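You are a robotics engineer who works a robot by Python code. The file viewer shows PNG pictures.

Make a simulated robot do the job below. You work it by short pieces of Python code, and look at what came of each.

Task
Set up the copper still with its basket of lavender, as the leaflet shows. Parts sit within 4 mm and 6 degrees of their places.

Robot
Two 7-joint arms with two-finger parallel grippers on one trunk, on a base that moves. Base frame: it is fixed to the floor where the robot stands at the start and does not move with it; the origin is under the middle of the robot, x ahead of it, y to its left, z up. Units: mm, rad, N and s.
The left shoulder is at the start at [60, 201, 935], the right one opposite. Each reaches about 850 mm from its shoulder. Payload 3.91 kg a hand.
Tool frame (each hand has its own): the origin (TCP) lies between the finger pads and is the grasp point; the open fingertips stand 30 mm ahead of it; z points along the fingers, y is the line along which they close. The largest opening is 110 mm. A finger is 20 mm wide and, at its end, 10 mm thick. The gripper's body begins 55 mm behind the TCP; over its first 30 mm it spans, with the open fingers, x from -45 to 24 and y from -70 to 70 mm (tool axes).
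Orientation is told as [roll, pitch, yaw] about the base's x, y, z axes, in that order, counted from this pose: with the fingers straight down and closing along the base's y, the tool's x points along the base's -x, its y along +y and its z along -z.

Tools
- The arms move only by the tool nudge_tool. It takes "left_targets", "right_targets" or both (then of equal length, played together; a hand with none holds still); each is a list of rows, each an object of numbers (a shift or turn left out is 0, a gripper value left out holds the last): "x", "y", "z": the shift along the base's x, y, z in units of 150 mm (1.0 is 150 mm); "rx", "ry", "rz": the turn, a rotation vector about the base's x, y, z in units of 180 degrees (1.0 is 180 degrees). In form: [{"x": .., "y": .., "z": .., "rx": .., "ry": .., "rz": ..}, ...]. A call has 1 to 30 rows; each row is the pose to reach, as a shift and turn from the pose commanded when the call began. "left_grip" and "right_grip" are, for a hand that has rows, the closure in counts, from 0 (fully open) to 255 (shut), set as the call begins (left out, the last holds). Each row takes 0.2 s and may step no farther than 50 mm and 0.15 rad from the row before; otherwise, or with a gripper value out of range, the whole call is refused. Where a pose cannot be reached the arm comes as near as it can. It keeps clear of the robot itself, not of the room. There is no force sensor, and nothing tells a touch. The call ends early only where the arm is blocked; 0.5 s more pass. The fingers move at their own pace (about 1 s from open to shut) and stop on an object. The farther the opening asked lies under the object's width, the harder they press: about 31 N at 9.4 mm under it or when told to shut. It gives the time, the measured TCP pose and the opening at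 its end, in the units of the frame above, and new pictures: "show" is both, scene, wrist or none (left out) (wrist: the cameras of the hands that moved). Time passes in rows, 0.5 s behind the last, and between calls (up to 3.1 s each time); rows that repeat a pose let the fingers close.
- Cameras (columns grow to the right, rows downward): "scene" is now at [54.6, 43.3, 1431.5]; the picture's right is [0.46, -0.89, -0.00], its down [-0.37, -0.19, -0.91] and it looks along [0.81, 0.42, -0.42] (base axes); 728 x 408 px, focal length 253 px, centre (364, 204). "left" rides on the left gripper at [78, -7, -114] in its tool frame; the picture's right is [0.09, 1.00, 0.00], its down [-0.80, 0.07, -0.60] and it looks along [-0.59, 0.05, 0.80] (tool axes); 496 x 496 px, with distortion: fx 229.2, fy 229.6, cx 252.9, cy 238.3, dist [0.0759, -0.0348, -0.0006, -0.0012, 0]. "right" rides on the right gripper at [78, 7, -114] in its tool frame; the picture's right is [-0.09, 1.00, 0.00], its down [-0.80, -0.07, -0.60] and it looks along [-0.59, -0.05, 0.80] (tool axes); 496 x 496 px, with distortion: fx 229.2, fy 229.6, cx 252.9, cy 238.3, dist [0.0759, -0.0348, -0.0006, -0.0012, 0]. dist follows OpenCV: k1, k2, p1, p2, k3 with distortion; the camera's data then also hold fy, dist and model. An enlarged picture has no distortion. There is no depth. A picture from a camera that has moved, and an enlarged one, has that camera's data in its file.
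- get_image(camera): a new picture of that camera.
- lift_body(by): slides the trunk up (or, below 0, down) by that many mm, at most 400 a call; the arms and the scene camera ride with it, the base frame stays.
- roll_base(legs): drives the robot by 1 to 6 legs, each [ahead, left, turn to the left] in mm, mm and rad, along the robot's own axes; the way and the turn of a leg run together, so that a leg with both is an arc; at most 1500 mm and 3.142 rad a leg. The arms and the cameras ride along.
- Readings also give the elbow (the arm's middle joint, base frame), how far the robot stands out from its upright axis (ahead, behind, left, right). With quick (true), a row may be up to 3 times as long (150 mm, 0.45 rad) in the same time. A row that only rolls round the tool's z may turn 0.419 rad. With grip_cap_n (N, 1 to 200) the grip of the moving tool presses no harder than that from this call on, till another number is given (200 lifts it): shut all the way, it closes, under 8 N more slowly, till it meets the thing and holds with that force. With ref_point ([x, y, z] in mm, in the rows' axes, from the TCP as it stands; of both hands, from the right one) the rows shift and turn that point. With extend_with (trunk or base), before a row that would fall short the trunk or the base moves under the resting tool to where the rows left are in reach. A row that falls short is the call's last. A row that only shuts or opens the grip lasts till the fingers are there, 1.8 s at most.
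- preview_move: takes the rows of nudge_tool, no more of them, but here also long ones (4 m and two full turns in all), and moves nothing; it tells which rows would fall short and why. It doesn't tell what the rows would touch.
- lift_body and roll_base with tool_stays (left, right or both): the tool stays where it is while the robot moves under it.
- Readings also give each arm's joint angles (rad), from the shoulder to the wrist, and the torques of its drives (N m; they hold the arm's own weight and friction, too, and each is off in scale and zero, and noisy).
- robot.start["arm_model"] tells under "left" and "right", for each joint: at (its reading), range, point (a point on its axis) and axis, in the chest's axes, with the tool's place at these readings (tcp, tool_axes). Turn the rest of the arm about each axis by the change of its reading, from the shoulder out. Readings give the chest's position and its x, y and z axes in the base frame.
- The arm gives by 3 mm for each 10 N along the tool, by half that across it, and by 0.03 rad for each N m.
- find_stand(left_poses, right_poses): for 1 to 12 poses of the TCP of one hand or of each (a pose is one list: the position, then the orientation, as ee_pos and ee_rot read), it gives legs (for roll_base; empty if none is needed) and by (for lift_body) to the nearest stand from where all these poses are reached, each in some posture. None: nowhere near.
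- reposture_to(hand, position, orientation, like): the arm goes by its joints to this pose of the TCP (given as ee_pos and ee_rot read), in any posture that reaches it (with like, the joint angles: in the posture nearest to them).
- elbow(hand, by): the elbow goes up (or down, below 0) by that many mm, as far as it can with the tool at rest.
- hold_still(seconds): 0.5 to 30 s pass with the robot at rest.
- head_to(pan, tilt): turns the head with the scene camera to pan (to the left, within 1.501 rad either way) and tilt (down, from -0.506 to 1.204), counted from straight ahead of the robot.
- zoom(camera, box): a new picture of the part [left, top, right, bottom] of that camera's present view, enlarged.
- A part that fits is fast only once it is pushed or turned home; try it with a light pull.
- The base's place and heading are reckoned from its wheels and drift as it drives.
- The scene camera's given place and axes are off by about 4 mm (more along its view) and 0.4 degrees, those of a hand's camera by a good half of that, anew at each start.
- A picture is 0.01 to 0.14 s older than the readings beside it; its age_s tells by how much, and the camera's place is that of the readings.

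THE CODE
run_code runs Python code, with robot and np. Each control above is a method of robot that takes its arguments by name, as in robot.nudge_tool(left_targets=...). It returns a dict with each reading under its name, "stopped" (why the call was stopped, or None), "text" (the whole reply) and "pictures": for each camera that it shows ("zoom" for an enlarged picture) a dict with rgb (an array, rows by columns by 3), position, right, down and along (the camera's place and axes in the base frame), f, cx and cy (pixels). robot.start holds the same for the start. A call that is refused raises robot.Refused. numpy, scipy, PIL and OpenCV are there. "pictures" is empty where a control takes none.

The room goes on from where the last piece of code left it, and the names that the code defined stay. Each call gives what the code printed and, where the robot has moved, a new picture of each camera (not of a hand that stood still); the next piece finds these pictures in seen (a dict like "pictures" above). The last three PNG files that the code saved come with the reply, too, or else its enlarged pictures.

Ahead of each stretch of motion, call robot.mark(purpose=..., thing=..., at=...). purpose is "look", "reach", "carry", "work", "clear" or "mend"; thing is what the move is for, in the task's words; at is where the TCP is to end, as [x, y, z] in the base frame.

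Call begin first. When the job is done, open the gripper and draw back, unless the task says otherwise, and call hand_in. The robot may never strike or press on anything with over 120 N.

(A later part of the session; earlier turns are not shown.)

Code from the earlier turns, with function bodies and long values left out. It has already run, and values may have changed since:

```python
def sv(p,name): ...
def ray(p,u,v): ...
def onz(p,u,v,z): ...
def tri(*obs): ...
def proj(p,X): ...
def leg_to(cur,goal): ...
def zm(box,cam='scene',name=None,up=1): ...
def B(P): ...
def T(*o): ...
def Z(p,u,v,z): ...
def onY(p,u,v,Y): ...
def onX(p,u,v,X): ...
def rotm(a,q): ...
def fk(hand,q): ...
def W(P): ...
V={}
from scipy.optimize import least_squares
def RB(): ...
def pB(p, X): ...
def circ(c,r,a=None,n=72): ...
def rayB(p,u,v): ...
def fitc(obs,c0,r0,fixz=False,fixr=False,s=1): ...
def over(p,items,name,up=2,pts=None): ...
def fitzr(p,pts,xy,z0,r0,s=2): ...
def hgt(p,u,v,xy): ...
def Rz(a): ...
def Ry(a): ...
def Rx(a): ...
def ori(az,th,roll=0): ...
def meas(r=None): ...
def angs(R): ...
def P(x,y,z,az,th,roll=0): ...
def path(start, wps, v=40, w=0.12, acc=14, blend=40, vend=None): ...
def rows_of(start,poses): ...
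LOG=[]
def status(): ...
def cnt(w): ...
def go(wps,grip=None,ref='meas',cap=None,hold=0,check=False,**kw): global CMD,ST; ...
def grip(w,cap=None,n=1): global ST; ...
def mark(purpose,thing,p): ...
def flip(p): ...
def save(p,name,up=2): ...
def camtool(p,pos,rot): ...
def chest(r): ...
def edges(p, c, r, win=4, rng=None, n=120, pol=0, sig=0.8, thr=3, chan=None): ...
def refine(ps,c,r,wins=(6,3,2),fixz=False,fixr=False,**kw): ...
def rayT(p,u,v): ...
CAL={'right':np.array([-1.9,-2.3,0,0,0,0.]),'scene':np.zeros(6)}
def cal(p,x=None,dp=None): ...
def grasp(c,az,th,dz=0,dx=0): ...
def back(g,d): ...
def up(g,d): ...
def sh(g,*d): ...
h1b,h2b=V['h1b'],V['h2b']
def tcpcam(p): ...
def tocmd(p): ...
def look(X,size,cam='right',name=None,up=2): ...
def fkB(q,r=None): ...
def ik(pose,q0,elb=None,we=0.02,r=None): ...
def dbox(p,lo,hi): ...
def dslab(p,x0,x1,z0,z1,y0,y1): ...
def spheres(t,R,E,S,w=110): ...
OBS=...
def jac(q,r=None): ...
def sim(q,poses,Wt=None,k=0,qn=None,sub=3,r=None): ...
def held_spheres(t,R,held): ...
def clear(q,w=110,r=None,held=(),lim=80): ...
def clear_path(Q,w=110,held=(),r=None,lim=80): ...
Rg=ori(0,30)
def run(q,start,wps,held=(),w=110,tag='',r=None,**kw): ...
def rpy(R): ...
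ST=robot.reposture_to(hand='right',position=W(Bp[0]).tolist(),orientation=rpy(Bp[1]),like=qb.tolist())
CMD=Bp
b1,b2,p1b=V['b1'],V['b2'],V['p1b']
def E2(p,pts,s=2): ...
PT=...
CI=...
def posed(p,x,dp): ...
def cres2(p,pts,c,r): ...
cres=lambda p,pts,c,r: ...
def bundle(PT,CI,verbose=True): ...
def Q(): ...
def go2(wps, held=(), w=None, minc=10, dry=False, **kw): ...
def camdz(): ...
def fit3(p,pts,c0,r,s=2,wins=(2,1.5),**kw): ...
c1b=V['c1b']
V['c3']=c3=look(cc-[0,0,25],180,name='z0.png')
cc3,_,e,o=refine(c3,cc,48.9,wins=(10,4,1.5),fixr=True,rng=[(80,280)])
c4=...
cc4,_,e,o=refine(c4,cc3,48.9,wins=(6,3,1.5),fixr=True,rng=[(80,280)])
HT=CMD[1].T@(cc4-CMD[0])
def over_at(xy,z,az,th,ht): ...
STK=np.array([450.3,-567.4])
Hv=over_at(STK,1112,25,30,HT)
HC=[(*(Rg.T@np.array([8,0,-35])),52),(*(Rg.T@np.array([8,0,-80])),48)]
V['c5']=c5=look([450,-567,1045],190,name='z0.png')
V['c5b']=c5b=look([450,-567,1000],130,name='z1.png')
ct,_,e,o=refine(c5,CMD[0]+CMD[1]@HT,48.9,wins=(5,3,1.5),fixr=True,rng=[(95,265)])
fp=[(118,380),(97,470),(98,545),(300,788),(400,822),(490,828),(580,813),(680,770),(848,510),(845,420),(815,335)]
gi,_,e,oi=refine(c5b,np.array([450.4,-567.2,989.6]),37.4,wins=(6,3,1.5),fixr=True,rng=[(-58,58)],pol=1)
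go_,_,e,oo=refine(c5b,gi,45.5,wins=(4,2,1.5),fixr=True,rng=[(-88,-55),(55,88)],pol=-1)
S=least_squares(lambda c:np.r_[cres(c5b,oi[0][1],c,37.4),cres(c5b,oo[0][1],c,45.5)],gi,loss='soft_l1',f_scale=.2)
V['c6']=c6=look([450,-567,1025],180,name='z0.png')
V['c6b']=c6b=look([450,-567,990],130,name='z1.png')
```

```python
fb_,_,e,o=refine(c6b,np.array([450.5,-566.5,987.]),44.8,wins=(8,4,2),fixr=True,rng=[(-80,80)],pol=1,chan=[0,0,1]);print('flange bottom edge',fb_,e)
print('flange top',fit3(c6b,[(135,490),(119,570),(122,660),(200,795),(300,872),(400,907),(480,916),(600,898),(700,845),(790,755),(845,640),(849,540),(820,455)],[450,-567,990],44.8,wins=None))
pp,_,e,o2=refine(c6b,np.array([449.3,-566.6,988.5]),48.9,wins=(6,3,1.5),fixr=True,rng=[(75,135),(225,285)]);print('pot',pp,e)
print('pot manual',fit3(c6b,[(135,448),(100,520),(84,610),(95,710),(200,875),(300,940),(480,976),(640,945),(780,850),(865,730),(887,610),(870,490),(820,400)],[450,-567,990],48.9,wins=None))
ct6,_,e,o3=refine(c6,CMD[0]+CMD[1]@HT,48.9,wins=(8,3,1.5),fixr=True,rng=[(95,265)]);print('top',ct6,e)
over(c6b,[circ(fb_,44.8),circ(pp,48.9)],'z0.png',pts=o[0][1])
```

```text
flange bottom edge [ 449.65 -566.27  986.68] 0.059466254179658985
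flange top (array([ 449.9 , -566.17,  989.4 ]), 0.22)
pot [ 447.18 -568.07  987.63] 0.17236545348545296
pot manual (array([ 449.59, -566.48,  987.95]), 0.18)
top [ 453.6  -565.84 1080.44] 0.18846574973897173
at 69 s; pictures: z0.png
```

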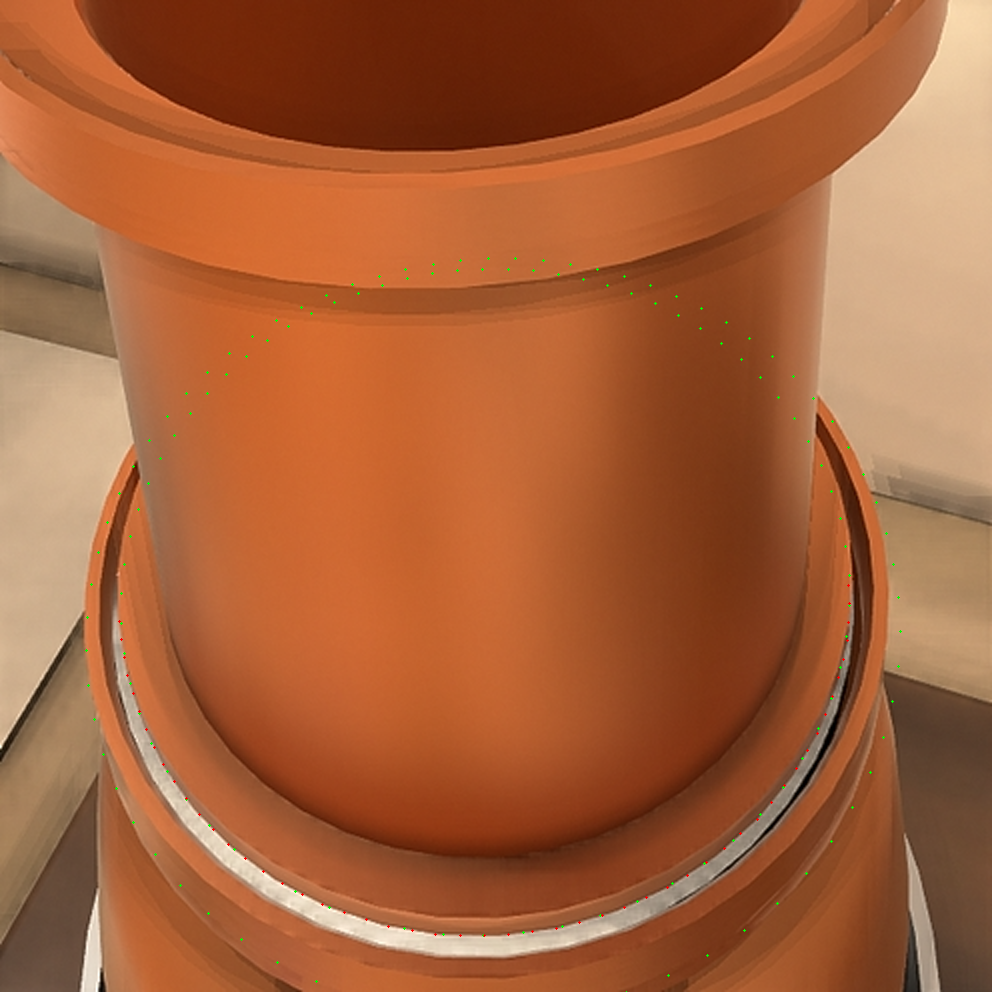

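```python
mark('work','copper column (press home)',sh(CMD,0,0,-4))
go2([sh(CMD,0,0,-4.5)],v=5,acc=5)
V['c7']=c7=look([450,-567,985],130,name='z1.png');camdz()
fb2,_,e,o=refine(c7,fb_-[0,0,4],44.8,wins=(8,4,2),fixr=True,rng=[(-80,80)],pol=1,chan=[0,0,1]);print('flange bottom edge',fb2,e)
for p,c_ in((c6b,fb_),(c7,fb2)):
    g_,_,e,o=refine(p,c_-[0,0,1.5],45.5,wins=(5,3,2),fixr=True,rng=[(-80,-45),(45,80)],pol=-1,chan=[0,0,1]);print('gasket',g_,e,g_-c_)
```

```text
plan 2 q [-0.07  0.88 -0.44  0.91 -0.1   0.81  0.18] lim 3 0.87 dq 0.01 {'onion': (42, 45, 1)}
t 70.0 tcp [ 441.78 -571.4  1095.8 ] az,tilt,roll [24.75, 30.65, 0.0] err [ 0.31 -0.87  7.68] w 97.9 elbow [  88.65 -778.73 1344.1 ] q [-0.07, 0.878, -0.443, 0.897, -0.098, 0.81, 0.178] chest z 1133.9 stopped None
cam-cmd [-0.   -0.99  8.7 ] meas-cmd [ 0.31 -0.87  7.68] fk-cmd [-1.21 -1.89  7.79] tq [-6.03, -10.93, 0.55, -1.63, 0.26, 1.02, 0.19]
flange bottom edge [ 449.6  -566.37  982.22] 0.06617709267600264
gasket [ 449.01 -566.16  985.71] 0.03489050131854593 [-0.64  0.11 -0.97]
gasket [ 448.94 -566.3   981.36] 0.03280133082135641 [-0.66  0.08 -0.85]
at 70 s; pictures: scene, z1.png
```

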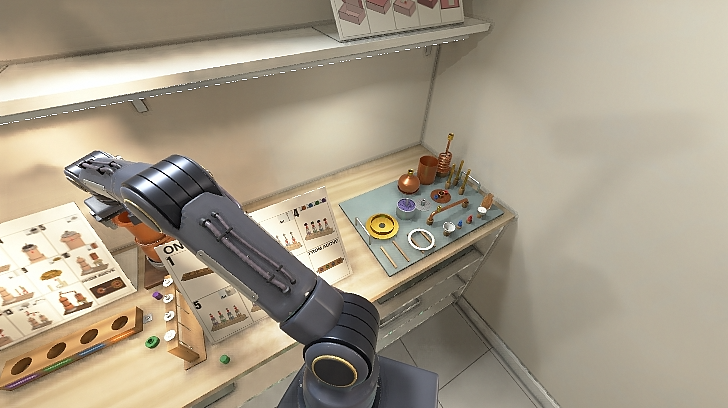

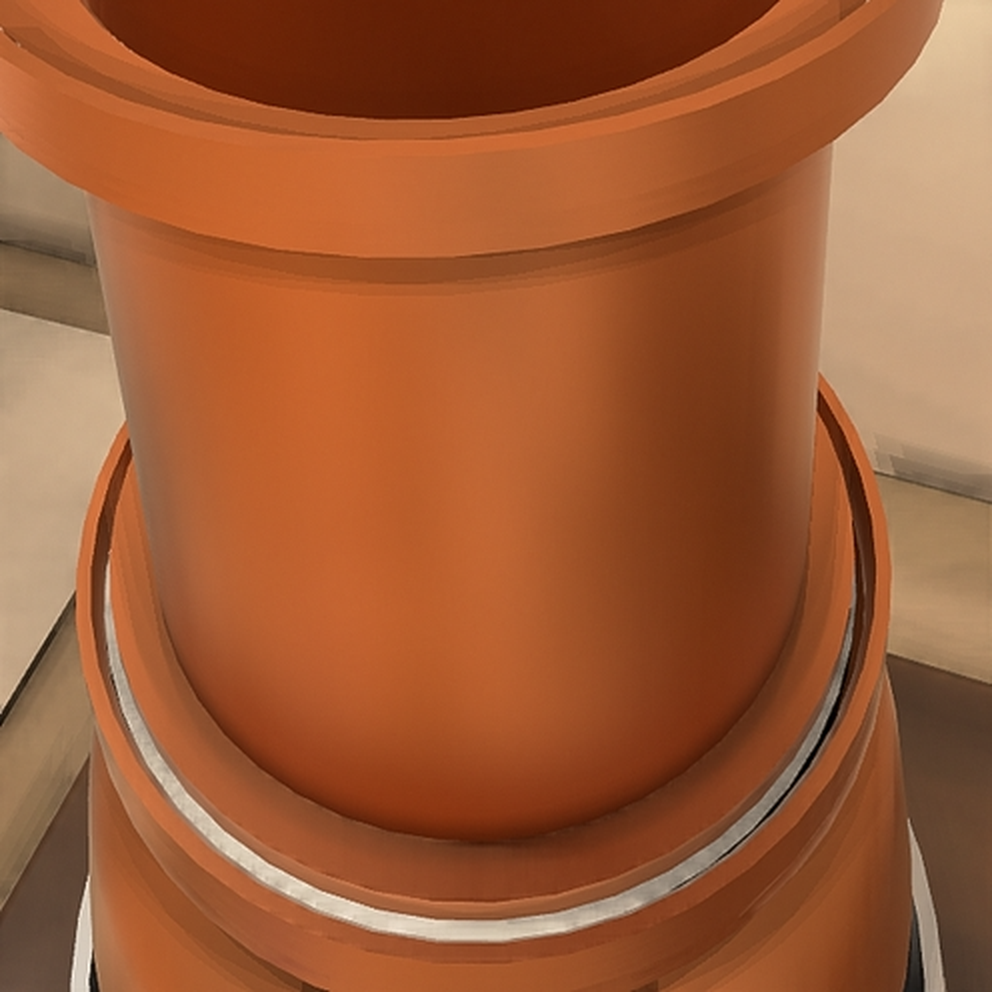

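```python
go2([sh(CMD,0,0,10.5)],v=6,acc=6)
V['c8']=c8=look([450,-567,992],130,name='z1.png');camdz()
fb3,_,e,o=refine(c8,fb_+[0,0,6],44.8,wins=(8,4,2),fixr=True,rng=[(-80,80)],pol=1,chan=[0,0,1]);print('flange bottom edge',fb3,e)
g_,_,e,o=refine(c8,np.array([449,-566.2,989.]),45.5,wins=(7,3,2),fixr=True,rng=[(-80,-45),(45,80)],pol=-1,chan=[0,0,1]);print('gasket',g_,e,g_-fb3)
```

```text
plan 3 q [-0.06  0.89 -0.44  0.86 -0.09  0.85  0.17] lim 3 0.82 dq 0.02 {'onion': (43, 45, 0)}
t 71.0 tcp [ 441.52 -572.16 1097.8 ] az,tilt,roll [24.87, 29.91, 0.2] err [ 0.05 -1.64 -0.82] w 97.9 elbow [  87.02 -779.9  1345.2 ] q [-0.07, 0.874, -0.44, 0.888, -0.096, 0.833, 0.176] chest z 1135.2 stopped None
cam-cmd [ 0.71 -0.95  0.61] meas-cmd [ 0.05 -1.64 -0.82] fk-cmd [-0.4  -1.55  1.58] tq [-8.55, -17.68, 0.43, -5.7, -0.01, -1.13, -0.02]
flange bottom edge [ 448.78 -566.82  993.45] 0.14586805720868495
gasket [ 449.72 -566.31  991.03] 0.053778848574549336 [ 0.94  0.5  -2.42]
at 71 s; pictures: scene, z1.png
```

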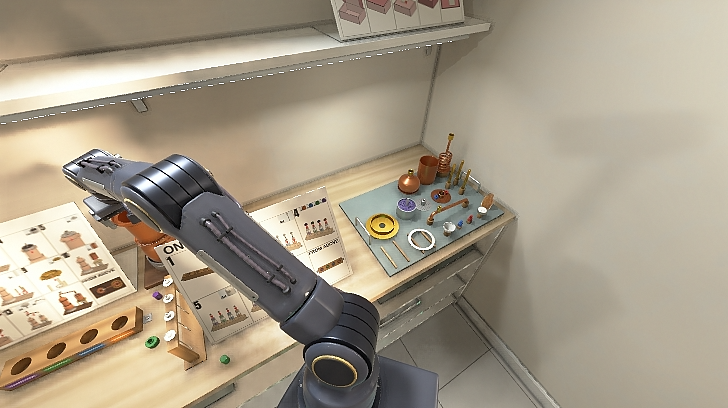

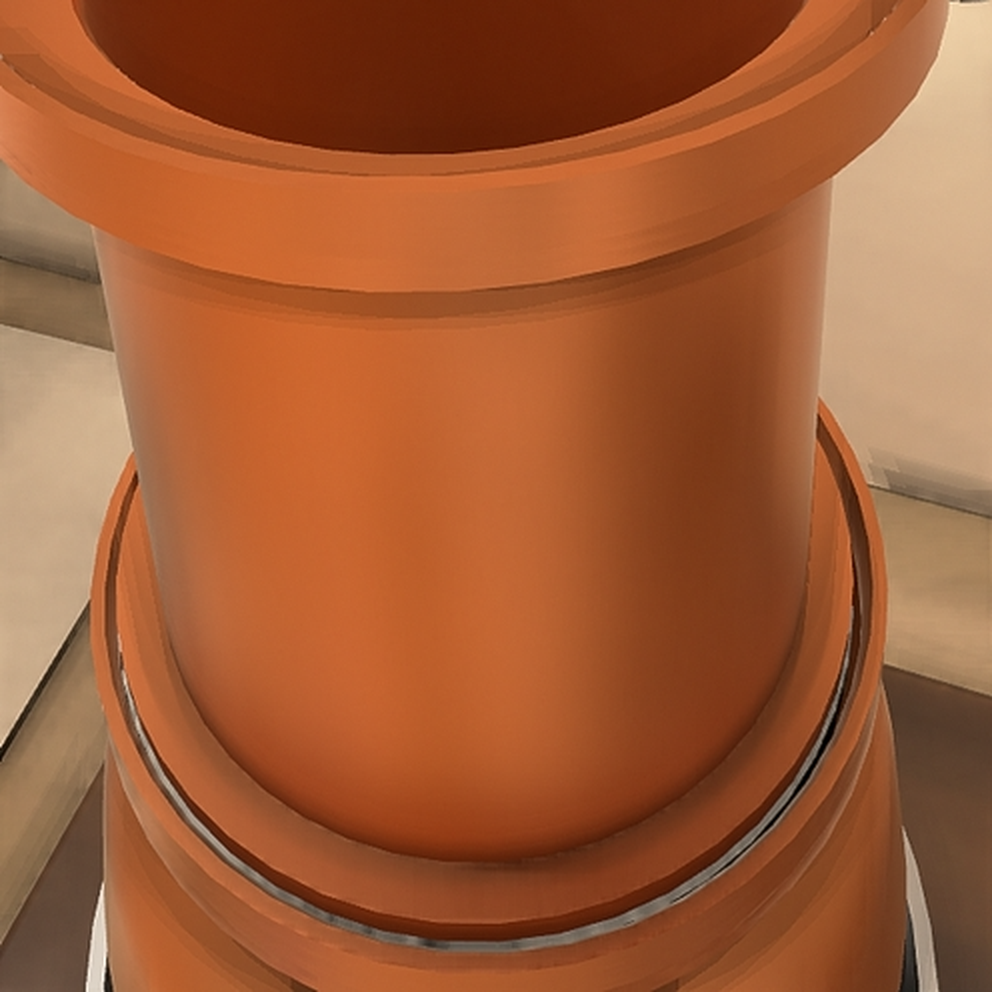

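```python
go2([sh(CMD,0,0,-3.2)],v=5,acc=5)
mark('clear','copper column',up(CMD,40))
grip(110)
V['c9']=c9=look([450,-567,1030],180,name='z2.png');camdz()
del OBS['shelf']
OBS['shelf']=lambda p:np.minimum(dbox(p,[357,-1750,1397],[600,-40,1430]),dbox(p,[370,-1650,1380],[420,-100,1400]))
OBS['bracket']=lambda p:dbox(p,[560,-725,1275],[600,-680,1400])
print('wall',Z(b1,350,77.5,858),Z(b1,480,102,858))
G=grasp([220.5,-1345,940],-45,40,22,3)
mark('reach','basket of lavender',G)
go2([sh(CMD,-6,-3,42),P(440,-690,1135,15,32),P(455,-900,1110,-5,34),P(425,-1160,1090,-28,38),P(260,-1290,1040,-42,40),back(G,45)],blend=[20,50,60,70,50],v=48,dry=True)
```

```text
plan 2 q [-0.07  0.88 -0.44  0.89 -0.1   0.83  0.18] lim 3 0.85 dq 0.01 {}
t 71.6 tcp [ 441.22 -571.22 1095.3 ] az,tilt,roll [24.87, 30.02, 0.2] err [-0.25 -0.7  -0.12] w 97.9 elbow [  90.06 -782.29 1345.  ] q [-0.068, 0.878, -0.438, 0.89, -0.096, 0.827, 0.176] chest z 1135.3 stopped None
t 72.2 tcp [ 441.78 -570.33 1094.6 ] az,tilt,roll [24.81, 30.02, 0.1] err [ 0.3   0.19 -0.82] w 110.0 elbow [  90.41 -777.84 1342.6 ] q [-0.068, 0.88, -0.44, 0.89, -0.096, 0.826, 0.176] chest z 1135.3 stopped None
cam-cmd [ 1.42 -0.22  0.5 ] meas-cmd [ 0.3   0.19 -0.82] fk-cmd [-0.1  -1.21  0.79] tq [-7.69, -16.29, 0.2, -4.73, 0.05, -0.99, 0.01]
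wall [ 580.39 -794.25  858.  ] [ 580.8  -859.63  858.  ]
plan 23 q [ 2.17  0.34  0.57  1.89  0.4  -0.09 -0.59] lim 0 0.08 dq 0.4 {'shelf': (21, 21, 2), 'onion': (16, 45, 14)}
at 72 s; pictures: scene, right, z2.png
```

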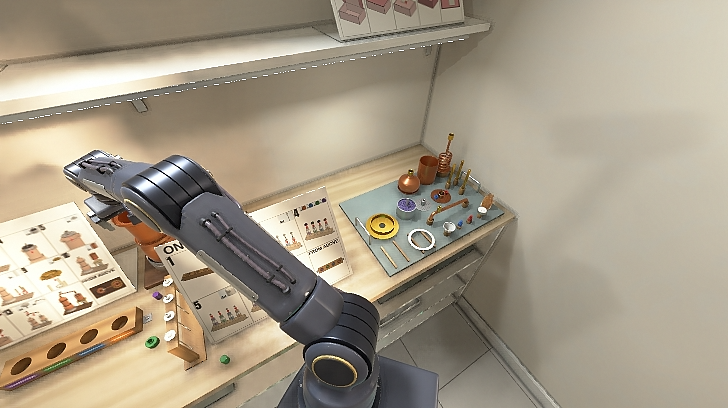

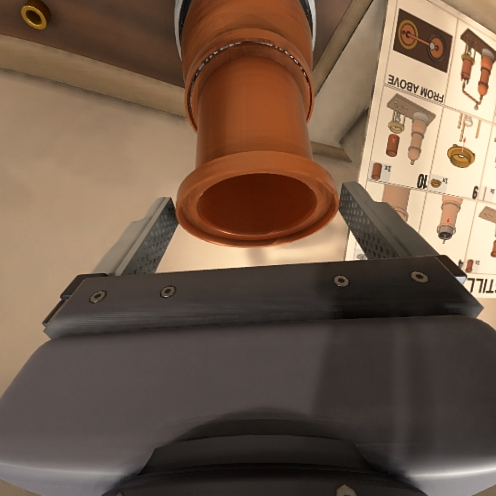

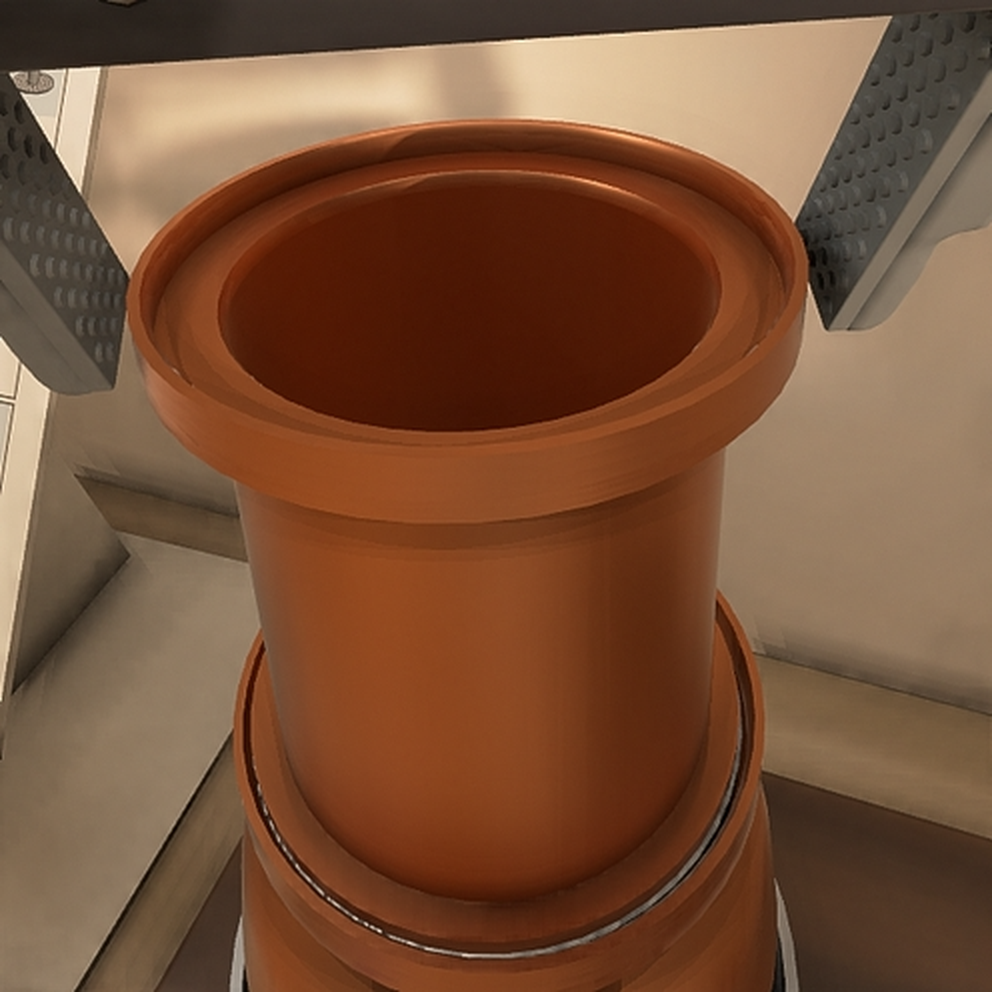

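```python
OBS['shelf']=lambda p:np.minimum(dbox(p,[350,-1750,1397],[600,-40,1430]),dbox(p,[363,-1650,1380],[420,-100,1400]))
OBS['wallB']=lambda p:578-p[:,0]
ct9,e=fit3(c9,[(127,310),(170,210),(310,142),(490,119),(660,142),(770,205),(808,275),(755,365),(610,436),(450,455),(290,432),(180,385)],[450,-567,1085],48.9,wins=None);print('column top',ct9,e)
print('bore',fitzr(c9,[(218,310),(270,225),(400,175),(490,169),(600,182),(690,235),(721,290),(680,365),(570,420),(450,432),(320,408),(240,360)],ct9,1079,37))
for az in(-25,-10,5):
    G=grasp([220.5,-1345,940],az,40,22,3)
    wps=[sh(CMD,-6,-3,38),P(435,-690,1128,15,34),P(455,-900,1110,-8,34),P(435,-1160,1090,-20,36),P(300,-1330,1050,az-3,40),back(G,45)]
    q1=run(Q(),CMD,wps,tag=str(az),blend=[20,50,60,70,50],v=48)
    q2=run(q1,wps[-1],[G],w=35)
    q3=run(q2,G,[up(G,110),P(420,-1200,1120,-20,40),P(445,-900,1150,-5,40),P(425,-700,1180,10,40),P(433,-572,1183,15,40)],w=10,blend=60,v=44)
    q4=run(q3,P(433,-572,1183,15,40),[P(433,-572,1078,15,40)],w=10)
```

```text
column top [ 448.98 -566.55 1085.63] 0.52
bore (array([1079.69,   37.63]), np.float64(0.9481453884389038))
-25 24 q [ 2.13  0.36  0.35  1.8   1.4   0.36 -1.91] E [  -37. -1110.  1397.] err 0.0 lim 0 0.12 dq 0.34 {'shelf': (25, 21, 2), 'onion': (29, 45, 13)}
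 4 q [ 2.09  0.49  0.37  1.7   1.45  0.28 -1.97] E [  -27. -1141.  1367.] err 0.0 lim 0 0.12 dq 0.05 {}
 26 q [-0.09  0.73 -0.22  0.96 -0.6   0.84  0.64] E [  74. -811. 1379.] err 0.0 lim 0 0.17 dq 0.23 {'onion': (30, 45, 11), 'shelf': (18, 21, 24)}
 6 q [-0.07  0.82 -0.3   1.13 -0.66  0.58  0.79] E [  86. -791. 1357.] err 0.0 lim 3 0.93 dq 0.07 {'shelf': (21, 21, 0), 'onion': (22, 45, 4)}
-10 24 q [ 2.05  0.42  0.15  1.67  1.21  0.65 -1.93] E [  -25. -1122.  1383.] err 0.0 lim 0 0.2 dq 0.26 {'shelf': (25, 21, 2), 'onion': (29, 45, 13)}
 4 q [ 2.    0.53  0.18  1.6   1.24  0.57 -1.95] E [  -12. -1144.  1357.] err 0.0 lim 0 0.21 dq 0.04 {}
 26 q [-0.13  0.74 -0.3   0.96 -0.52  0.83  0.6 ] E [  68. -804. 1381.] err 0.0 lim 0 0.26 dq 0.27 {'onion': (30, 45, 11), 'shelf': (18, 21, 24)}
 6 q [-0.11  0.83 -0.37  1.13 -0.57  0.56  0.74] E [  80. -783. 1358.] err 0.0 lim 3 0.93 dq 0.07 {'shelf': (21, 21, 0), 'onion': (22, 45, 4)}
5 24 q [ 2.05  0.51  0.1   1.5   1.05  0.89 -1.99] E [  -21. -1143.  1363.] err 0.0 lim 0 0.2 dq 0.34 {'shelf': (25, 21, 2), 'onion': (29, 45, 13)}
 4 q [ 1.99  0.59  0.12  1.45  1.07  0.81 -1.99] E [   -8. -1158.  1340.] err 0.0 lim 0 0.21 dq 0.03 {}
 26 q [-0.14  0.74 -0.34  0.96 -0.49  0.82  0.59] E [  66. -801. 1381.] err 0.0 lim 0 0.26 dq 0.33 {'onion': (30, 45, 11), 'shelf': (18, 21, 24)}
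 6 q [-0.12  0.84 -0.4   1.13 -0.54  0.56  0.72] E [  78. -780. 1359.] err 0.0 lim 3 0.93 dq 0.07 {'shelf': (21, 21, 0), 'onion': (22, 45, 4)}
at 72 s; pictures: none, as the robot has not moved
```

```python
G=grasp([220.5,-1345,940],-10,40,22,3)
go2([sh(CMD,-6,-3,38)],v=30,acc=20,vend=30) if False else None
wps=[sh(CMD,-6,-3,38),P(435,-690,1128,15,34),P(455,-900,1110,-8,34),P(435,-1160,1090,-20,36),P(300,-1330,1050,-13,40),back(G,50)]
# the fingers may only narrow once they are above the column: first rows with them open
pp=path(CMD,wps,blend=[20,50,60,70,50],v=48)
def go_split(wps,k,grip2,held=(),**kw):
    """one flowing path in two calls; the grip changes from row k on"""
    global ST,CMD
    pp=path(CMD,wps,**kw);Qs=sim(Q(),pp);cl=clear_path(Qs,110,held,lim=45);print('plan',len(pp),Qs[-1].round(2),cl)
    assert all(v[0]>=10 for v in cl.values())
    assert 'every row is in reach' in robot.preview_move(right_targets=rows_of(CMD,pp[:30]))['text']
    ST=robot.nudge_tool(right_targets=rows_of(CMD,pp[:k]));CMD=pp[k-1]
    if ST['stopped']:raise RuntimeError(ST['text'])
    ST=robot.nudge_tool(right_targets=rows_of(CMD,pp[k:]),right_grip=cnt(grip2));CMD=pp[-1];LOG.append((CMD,ST));status()
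    if ST['stopped']:raise RuntimeError(ST['text'])
mark('clear','copper column',wps[0])
go2([wps[0]],v=30)
mark('reach','basket of lavender',G)
go2(wps[1:],grip=40,blend=[50,60,70,50],v=48)
V['k1']=k1=look([220,-1345,915],140,name='z0.png');camdz()
V['k1b']=look([250,-1440,900],280,name='z1.png')
```

```text
plan 4 q [-0.09  0.84 -0.45  0.86 -0.1   0.91  0.17] lim 3 0.82 dq 0.03 {'shelf': (20, 21, 3)}
t 73.4 tcp [ 435.41 -573.55 1134.1 ] az,tilt,roll [24.9, 30.14, 0.15] err [-0.06 -0.03  0.68] w 110.0 elbow [  83.23 -786.19 1356.2 ] q [-0.096, 0.827, -0.445, 0.867, -0.106, 0.904, 0.176] chest z 1135.3 stopped None
plan 23 q [ 2.06  0.41  0.15  1.68  1.21  0.66 -1.93] lim 0 0.19 dq 0.27 {'shelf': (21, 21, 0), 'onion': (30, 45, 12)}
t 79.1 tcp [  176.95 -1335.42   998.2 ] az,tilt,roll [-10.26, 39.88, 0.13] err [-0.24  1.94  1.12] w 39.9 elbow [  -14.71 -1112.98  1387.1 ] q [1.97, 0.4, 0.04, 1.684, 1.251, 0.693, -1.941] chest z 1136.0 stopped None
cam-cmd [0.23 1.73 0.87] meas-cmd [-0.24  1.94  1.12] fk-cmd [0.06 0.71 0.86] tq [2.02, -15.03, 0.14, -3.18, 0.55, 0.23, -0.01]
at 79 s; pictures: scene, right, z0.png, z1.png
```

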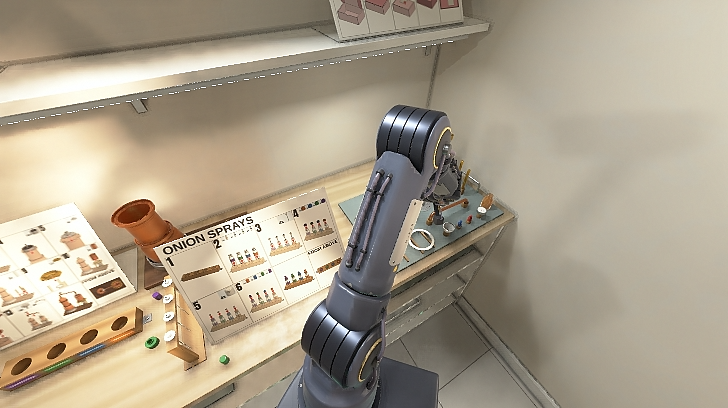

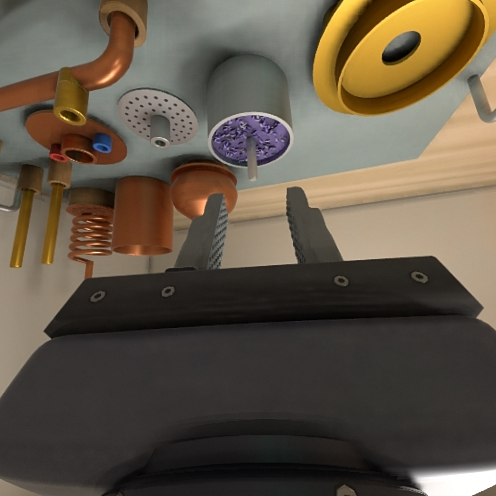

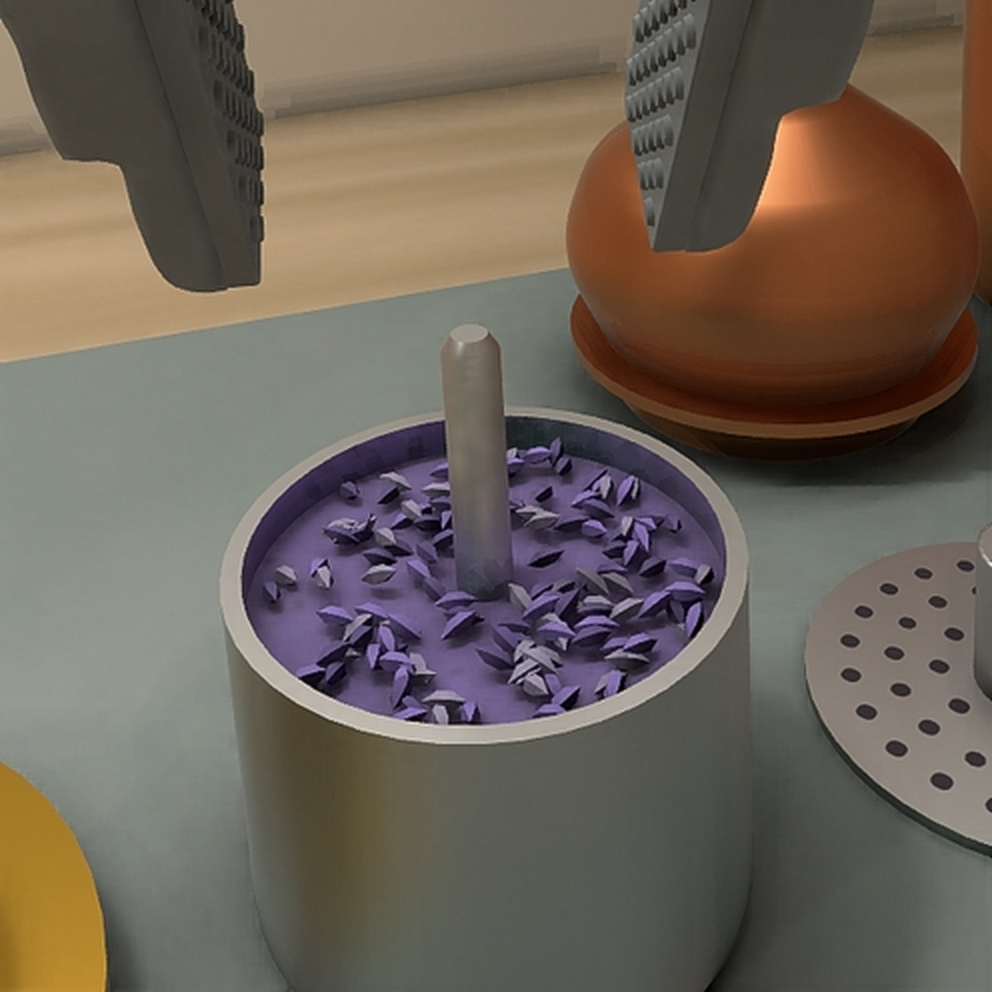

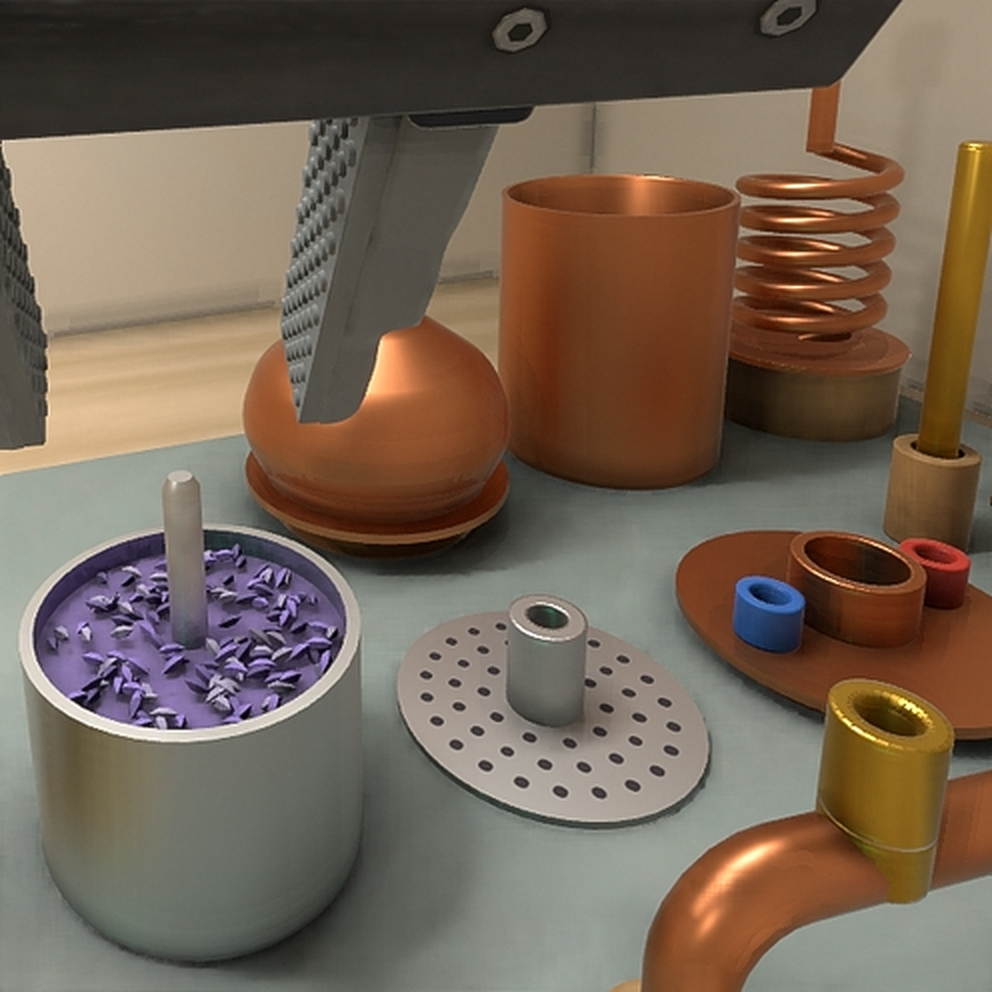

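```python
k1b=V['k1b']
kp=[(220,590),(250,505),(340,438),(410,415),(530,406),(640,430),(720,490),(749,565),(715,655),(610,722),(470,744),(340,722),(250,665)]
ck,rk,e,ok_=refine(k1,fitc([E2(k1,kp)],[220,-1345,914],35.7,fixr=True)[0],35.7,wins=(2,1.5),fixr=True);print('basket',ck,e)
CI['basket'][1].append(ok_[0])
PT['stem']=([220,-1345,946],[(k1,470/2,333/2),(h1b,665/2,624/2),(c1b,729/2,950/2)])
PT['sievehub']=([221,-1437,888],[(k1b,546/2,615/2),(h1b,769/2,577/2),(c1b,814/2,786/2)])
PT['blueS']=([220,-1505,885],[(k1b,768/2,593/2),(h1b,861/2,489/2),(c1b,905/2,657/2)])
PT['leg1']=([250,-1595,990],[(k1b,977/2,145/2),(h1b,935/2,61/2),(c1b,973/2,150/2)])
CI['sieve']=([221,-1437,867,35.3],[E2(c1b,[(602,790),(625,735),(690,714),(790,738),(890,805),(975,915)]),E2(k1b,[(397,680),(420,630),(490,609),(620,640),(690,695),(711,745),(685,795),(600,823),(500,803),(425,750)]),E2(h1b,[(615,590),(640,552),(700,540),(840,600),(900,680),(893,735),(850,757)])])
m,out=bundle(PT,CI,True)
CAL['right']=m.copy();tocmd(k1);tocmd(k1b)
RK=out['basket'][3]
ck,_,e=fitc(ok_,ck,RK,fixr=True);print('basket',ck,'stem top',hgt(k1,235,166.5,ck),'bottom',fitzr(k1b,[(43,860),(90,925),(190,962),(290,938),(352,870)],ck,865,35))
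```

```text
basket [  219.55 -1346.73   911.47] 0.040451803749278044
mount [-2.99 -2.13  3.25  1.36 -3.49  0.24 56.22] +- [0.58 0.39 1.01 1.71 1.66 1.85] rms 0.96
  10.4 [ 0.27 -0.41 -0.5  -0.6  -0.02  0.05]
  16.6 [ 0.93 -0.41 -0.38 -0.92  0.39  0.54]
  18.5 [-0.87  0.41  0.26  0.27 -0.97  0.46]
  21.2 [ 0.45 -0.34  0.08 -0.08 -0.14 -0.16]
  25.4 [-0.27  1.01  0.17  0.35 -0.06  0.04]
  31.5 [-0.54 -0.1   0.09  0.02  0.28  0.05]
  34.6 [ 0.15 -0.07 -1.09 -0.12 -0.1  -0.04]
  35.8 [ 0.37 -0.26  1.71  0.25  0.1  -0.1 ]
  42.7 [-0.95  0.24 -1.38 -0.07  0.38  0.26]
  58.9 [-0.04 -0.23  0.31 -0.01 -0.05 -0.69]
  79.1 [ 0.37  0.34  0.81  0.19 -0.2  -0.26]
sL [ 425.96 -703.52  884.48] [1.86 0.79 3.11]
sR [ 427.67 -790.46  882.14] [2.16 0.83 3.51]
sB [ 494.98 -745.7   892.61] [2.66 0.77 3.51]
bBR [ 535.45 -815.49  870.6 ] [5.02 2.04 6.05]
tray [  397.16 -1145.4    864.33] [3.62 0.93 3.84]
stem [  220.3  -1345.32   945.  ] [0.96 0.77 0.93]
sievehub [  223.53 -1434.73   889.75] [0.99 1.1  1.14]
blueS [  220.58 -1497.46   883.24] [1.03 1.4  1.22]
leg1 [  251.81 -1590.13   987.23] [1.12 1.9  1.02]
pot [  335.8  -1209.32   950.76    48.69] [1.26 0.79 1.04 0.29]
heater [ 450.96 -566.13  914.24   61.14] [1.41 0.85 1.67 0.34]
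ring [ 450.62 -746.33  880.22   23.28] [1.79 0.72 2.62 0.17]
col [  339.34 -1329.04   971.24    48.64] [1.19 1.06 0.94 0.28]
basket [  220.52 -1345.17   913.06    35.7 ] [0.95 0.72 0.91 0.17]
sieve [  223.63 -1434.89   865.05    35.76] [0.98 1.04 1.17 0.19]
basket [  219.79 -1346.81   911.29] stem top [  219.75 -1346.99   943.16] bottom (array([862.25,  35.78]), np.float64(0.3680283077245383))
at 79 s; pictures: none, as the robot has not moved
```

```python
G=grasp([219.8,-1346.9,935.5],-10,40,22,3)
go2([G],v=20)
grip(0,cap=25)
V['k2']=k2=look([220,-1346,915],130,name='z0.png');camdz()
ck2,_,e,ok2=refine(k2,ck,RK,wins=(8,3,1.5),fixr=True,rng=[(-130,130)]);print(ck2,e,CMD[1].T@(ck2-CMD[0]))
```

```text
plan 4 q [ 1.92  0.53  0.07  1.6   1.31  0.61 -1.99] lim 0 0.28 dq 0.05 {}
t 80.4 tcp [  208.17 -1343.86   953.9 ] az,tilt,roll [-10.19, 39.88, 0.22] err [ 0.03  0.98 -0.38] w 39.9 elbow [   -2.87 -1139.21  1355.1 ] q [1.92, 0.532, 0.068, 1.595, 1.3, 0.613, -1.979] chest z 1136.0 stopped None
t 81.9 tcp [  207.9  -1343.56   954.2 ] az,tilt,roll [-10.16, 40.05, 0.04] err [-0.23  1.28 -0.08] w 6.8 elbow [   -1.04 -1142.94  1354.  ] q [1.923, 0.531, 0.073, 1.6, 1.311, 0.611, -1.991] chest z 1136.0 stopped None
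cam-cmd [-1.34  0.81  0.61] meas-cmd [-0.23  1.28 -0.08] fk-cmd [0.35 1.01 0.48] tq [1.89, -16.07, 0.2, -3.11, 0.36, 0.25, 0.04]
[  220.35 -1346.93   912.18] 0.04162722117646974 [17.57  0.07 40.21]
at 82 s; pictures: scene, right, z0.png
```

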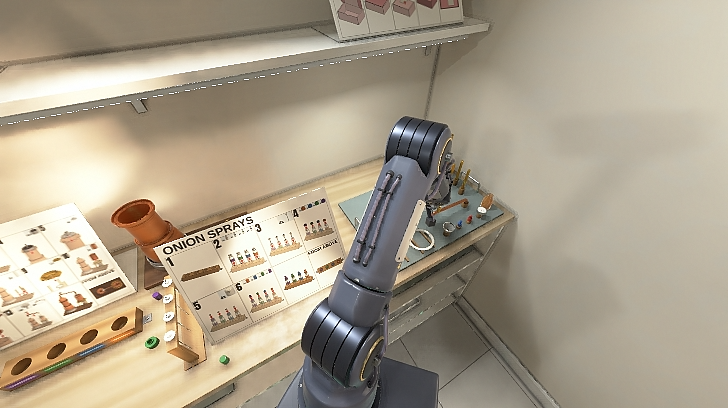

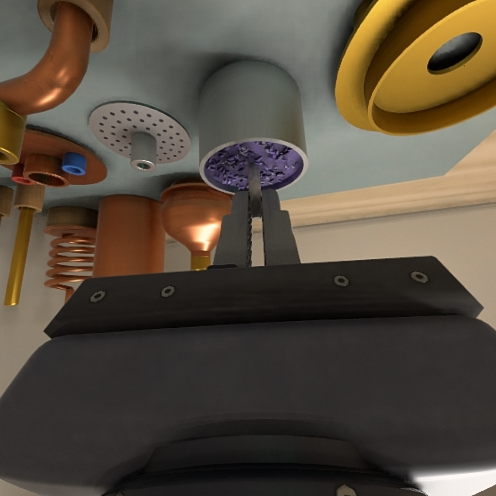

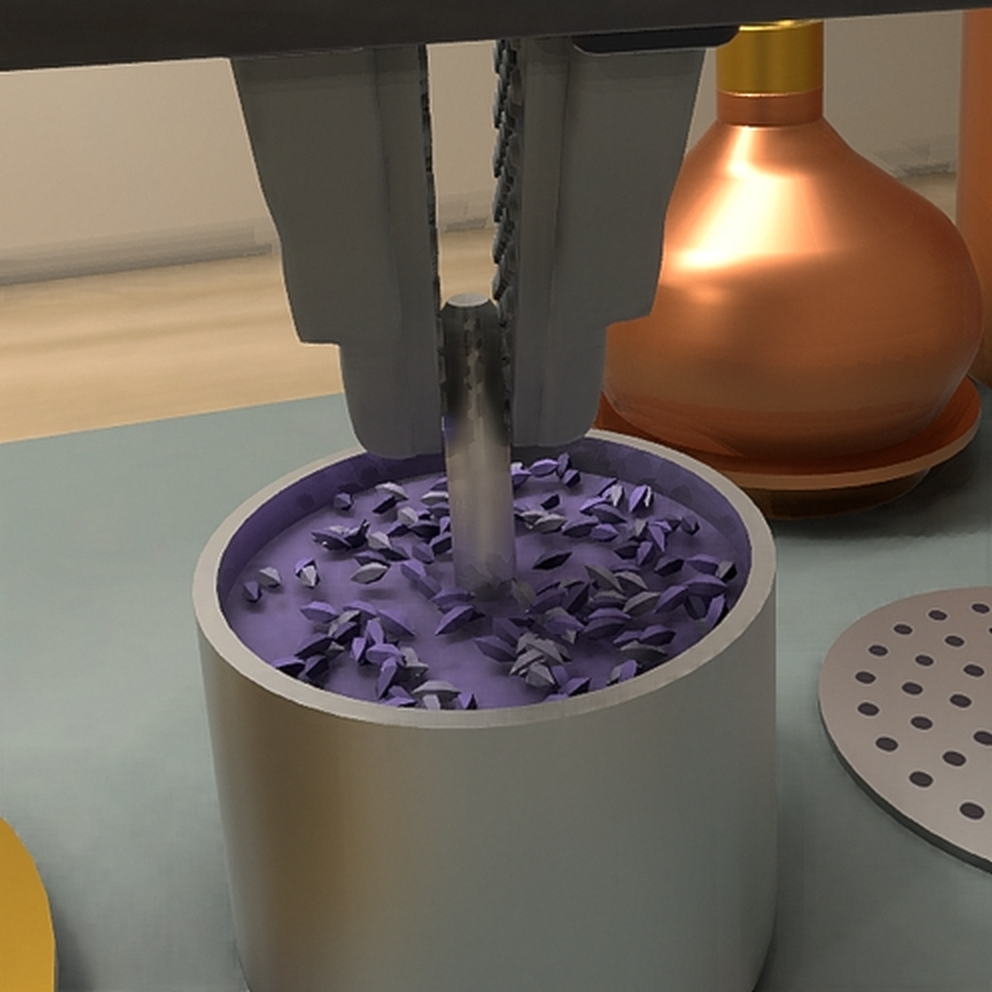

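```python
sc=seen['scene'];wpos=np.array([240,-745,1280])-ori(12,30)[:,2]*205
print('wrist depth',(wpos-B(sc['position']))@(RB()@sc['along']),pB(sc,wpos),pB(sc,wpos+[0,0,45]),pB(sc,wpos+[45,0,0]),pB(sc,wpos+[0,45,0]))
HT=CMD[1].T@(ck2-CMD[0])
STK=np.array([449.0,-566.6])
Hv=over_at(STK,1085.5+9+49,10,40,HT);print(Hv[0])
R4=ori(0,40);HK=[(*(R4.T@np.array([12,0,-65])),45)]
mark('carry','basket of lavender into the column',sh(Hv,0,0,-105))
go2([up(CMD,110),P(420,-1210,1110,-20,40),P(452,-950,1135,-8,40),P(432,-740,1186,5,40),Hv],HK,blend=[50,70,60,40],v=42)
V['k3']=k3=look([449,-567,1112],150,name='z0.png');camdz()
```

```text
wrist depth 307.55531936478945 [[114.57 110.66]] [[85.29 70.96]] [[117.76  97.11]] [[ 67.45 119.65]]
[ 436.81 -568.82 1185.6 ]
plan 27 q [-0.24  0.82 -0.57  0.88 -0.31  0.86  0.59] lim 0 0.33 dq 0.25 {'onion': (27, 45, 11), 'shelf': (15, 21, 26)}
t 88.5 tcp [ 439.6  -569.99 1187.5 ] az,tilt,roll [9.81, 40.11, 0.09] err [ 2.79 -1.17  1.9 ] w 6.9 elbow [  51.71 -770.   1371.4 ] q [-0.243, 0.81, -0.576, 0.885, -0.304, 0.855, 0.586] chest z 1134.3 stopped None
cam-cmd [ 2.01 -0.92  2.86] meas-cmd [ 2.79 -1.17  1.9 ] fk-cmd [ 1.25 -0.95  0.54] tq [-7.85, -16.15, -0.13, -5.36, -0.25, -1.24, 0.02]
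at 88 s; pictures: scene, right, z0.png
```

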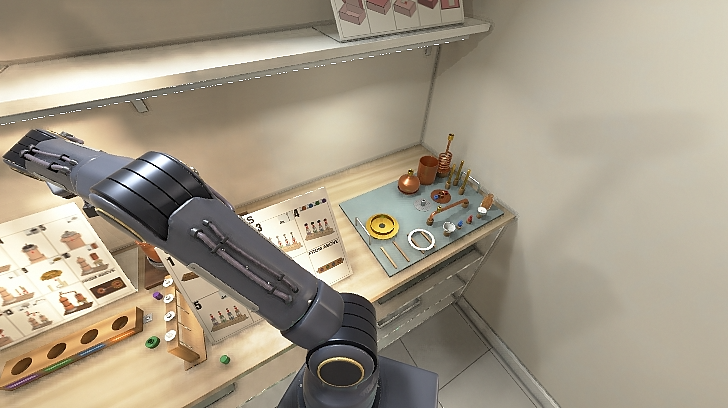

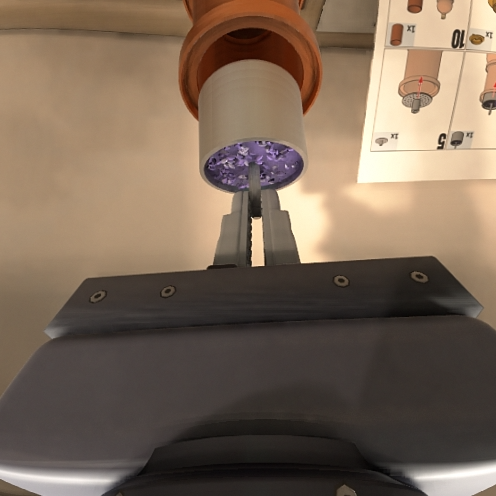

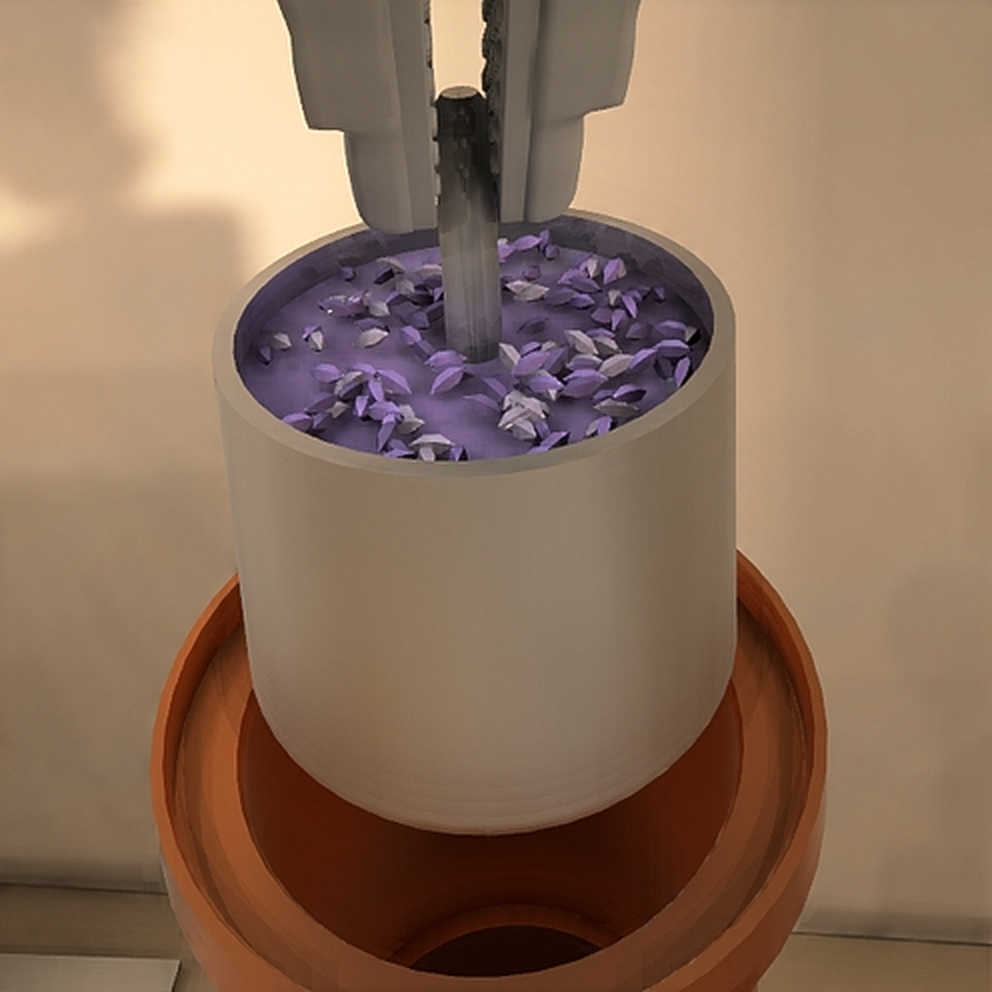

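```python
cb,_,e,o=refine(k3,CMD[0]+CMD[1]@HT-[0,0,49],RK,wins=(8,3,1.5),fixr=True,rng=[(-65,65)],pol=-1);print('basket bottom',cb,e)
ctop,_,e,o=refine(k3,CMD[0]+CMD[1]@HT,RK,wins=(4,2,1.5),fixr=True,rng=[(80,135),(225,280)]);print('basket top',ctop,e)
print('basket top man',fit3(k3,[(212,355),(240,285),(310,237),(620,222),(705,265),(736,325),(700,402),(600,456),(460,477),(330,459),(245,412)],ctop,RK,wins=None))
cr,_,e,o=refine(k3,np.array([447.5,-566,1084]),48.65,wins=(10,4,1.5),fixr=True,rng=[(75,125),(235,285)]);print('col rim',cr,e)
print('col rim man',fit3(k3,[(235,575),(185,645),(151,750),(157,825),(200,920),(260,985),(730,965),(795,875),(827,745),(810,650),(740,552)],cr,48.65,wins=None))
cbo,_,e,o=refine(k3,cr-[0,0,6],37.35,wins=(6,3,1.5),fixr=True,rng=[(-95,95)],pol=1);print('bore',cbo,e)
over(k3,[circ(cb,RK),circ(cr,48.65),circ(cbo,37.35)],'z0.png',pts=o[0][1])
```

```text
basket bottom [ 449.56 -566.39 1094.13] 0.042965090882377675
basket top [ 449.01 -566.46 1143.36] 0.016930658878760513
basket top man (array([ 448.91, -566.63, 1143.38]), 0.36)
col rim [ 449.12 -565.89 1082.08] 0.08500439846889243
col rim man (array([ 446.22, -565.69, 1084.25]), 0.17)
bore [ 446.45 -565.39 1078.75] 0.09131123755748555
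at 88 s; pictures: z0.png
```

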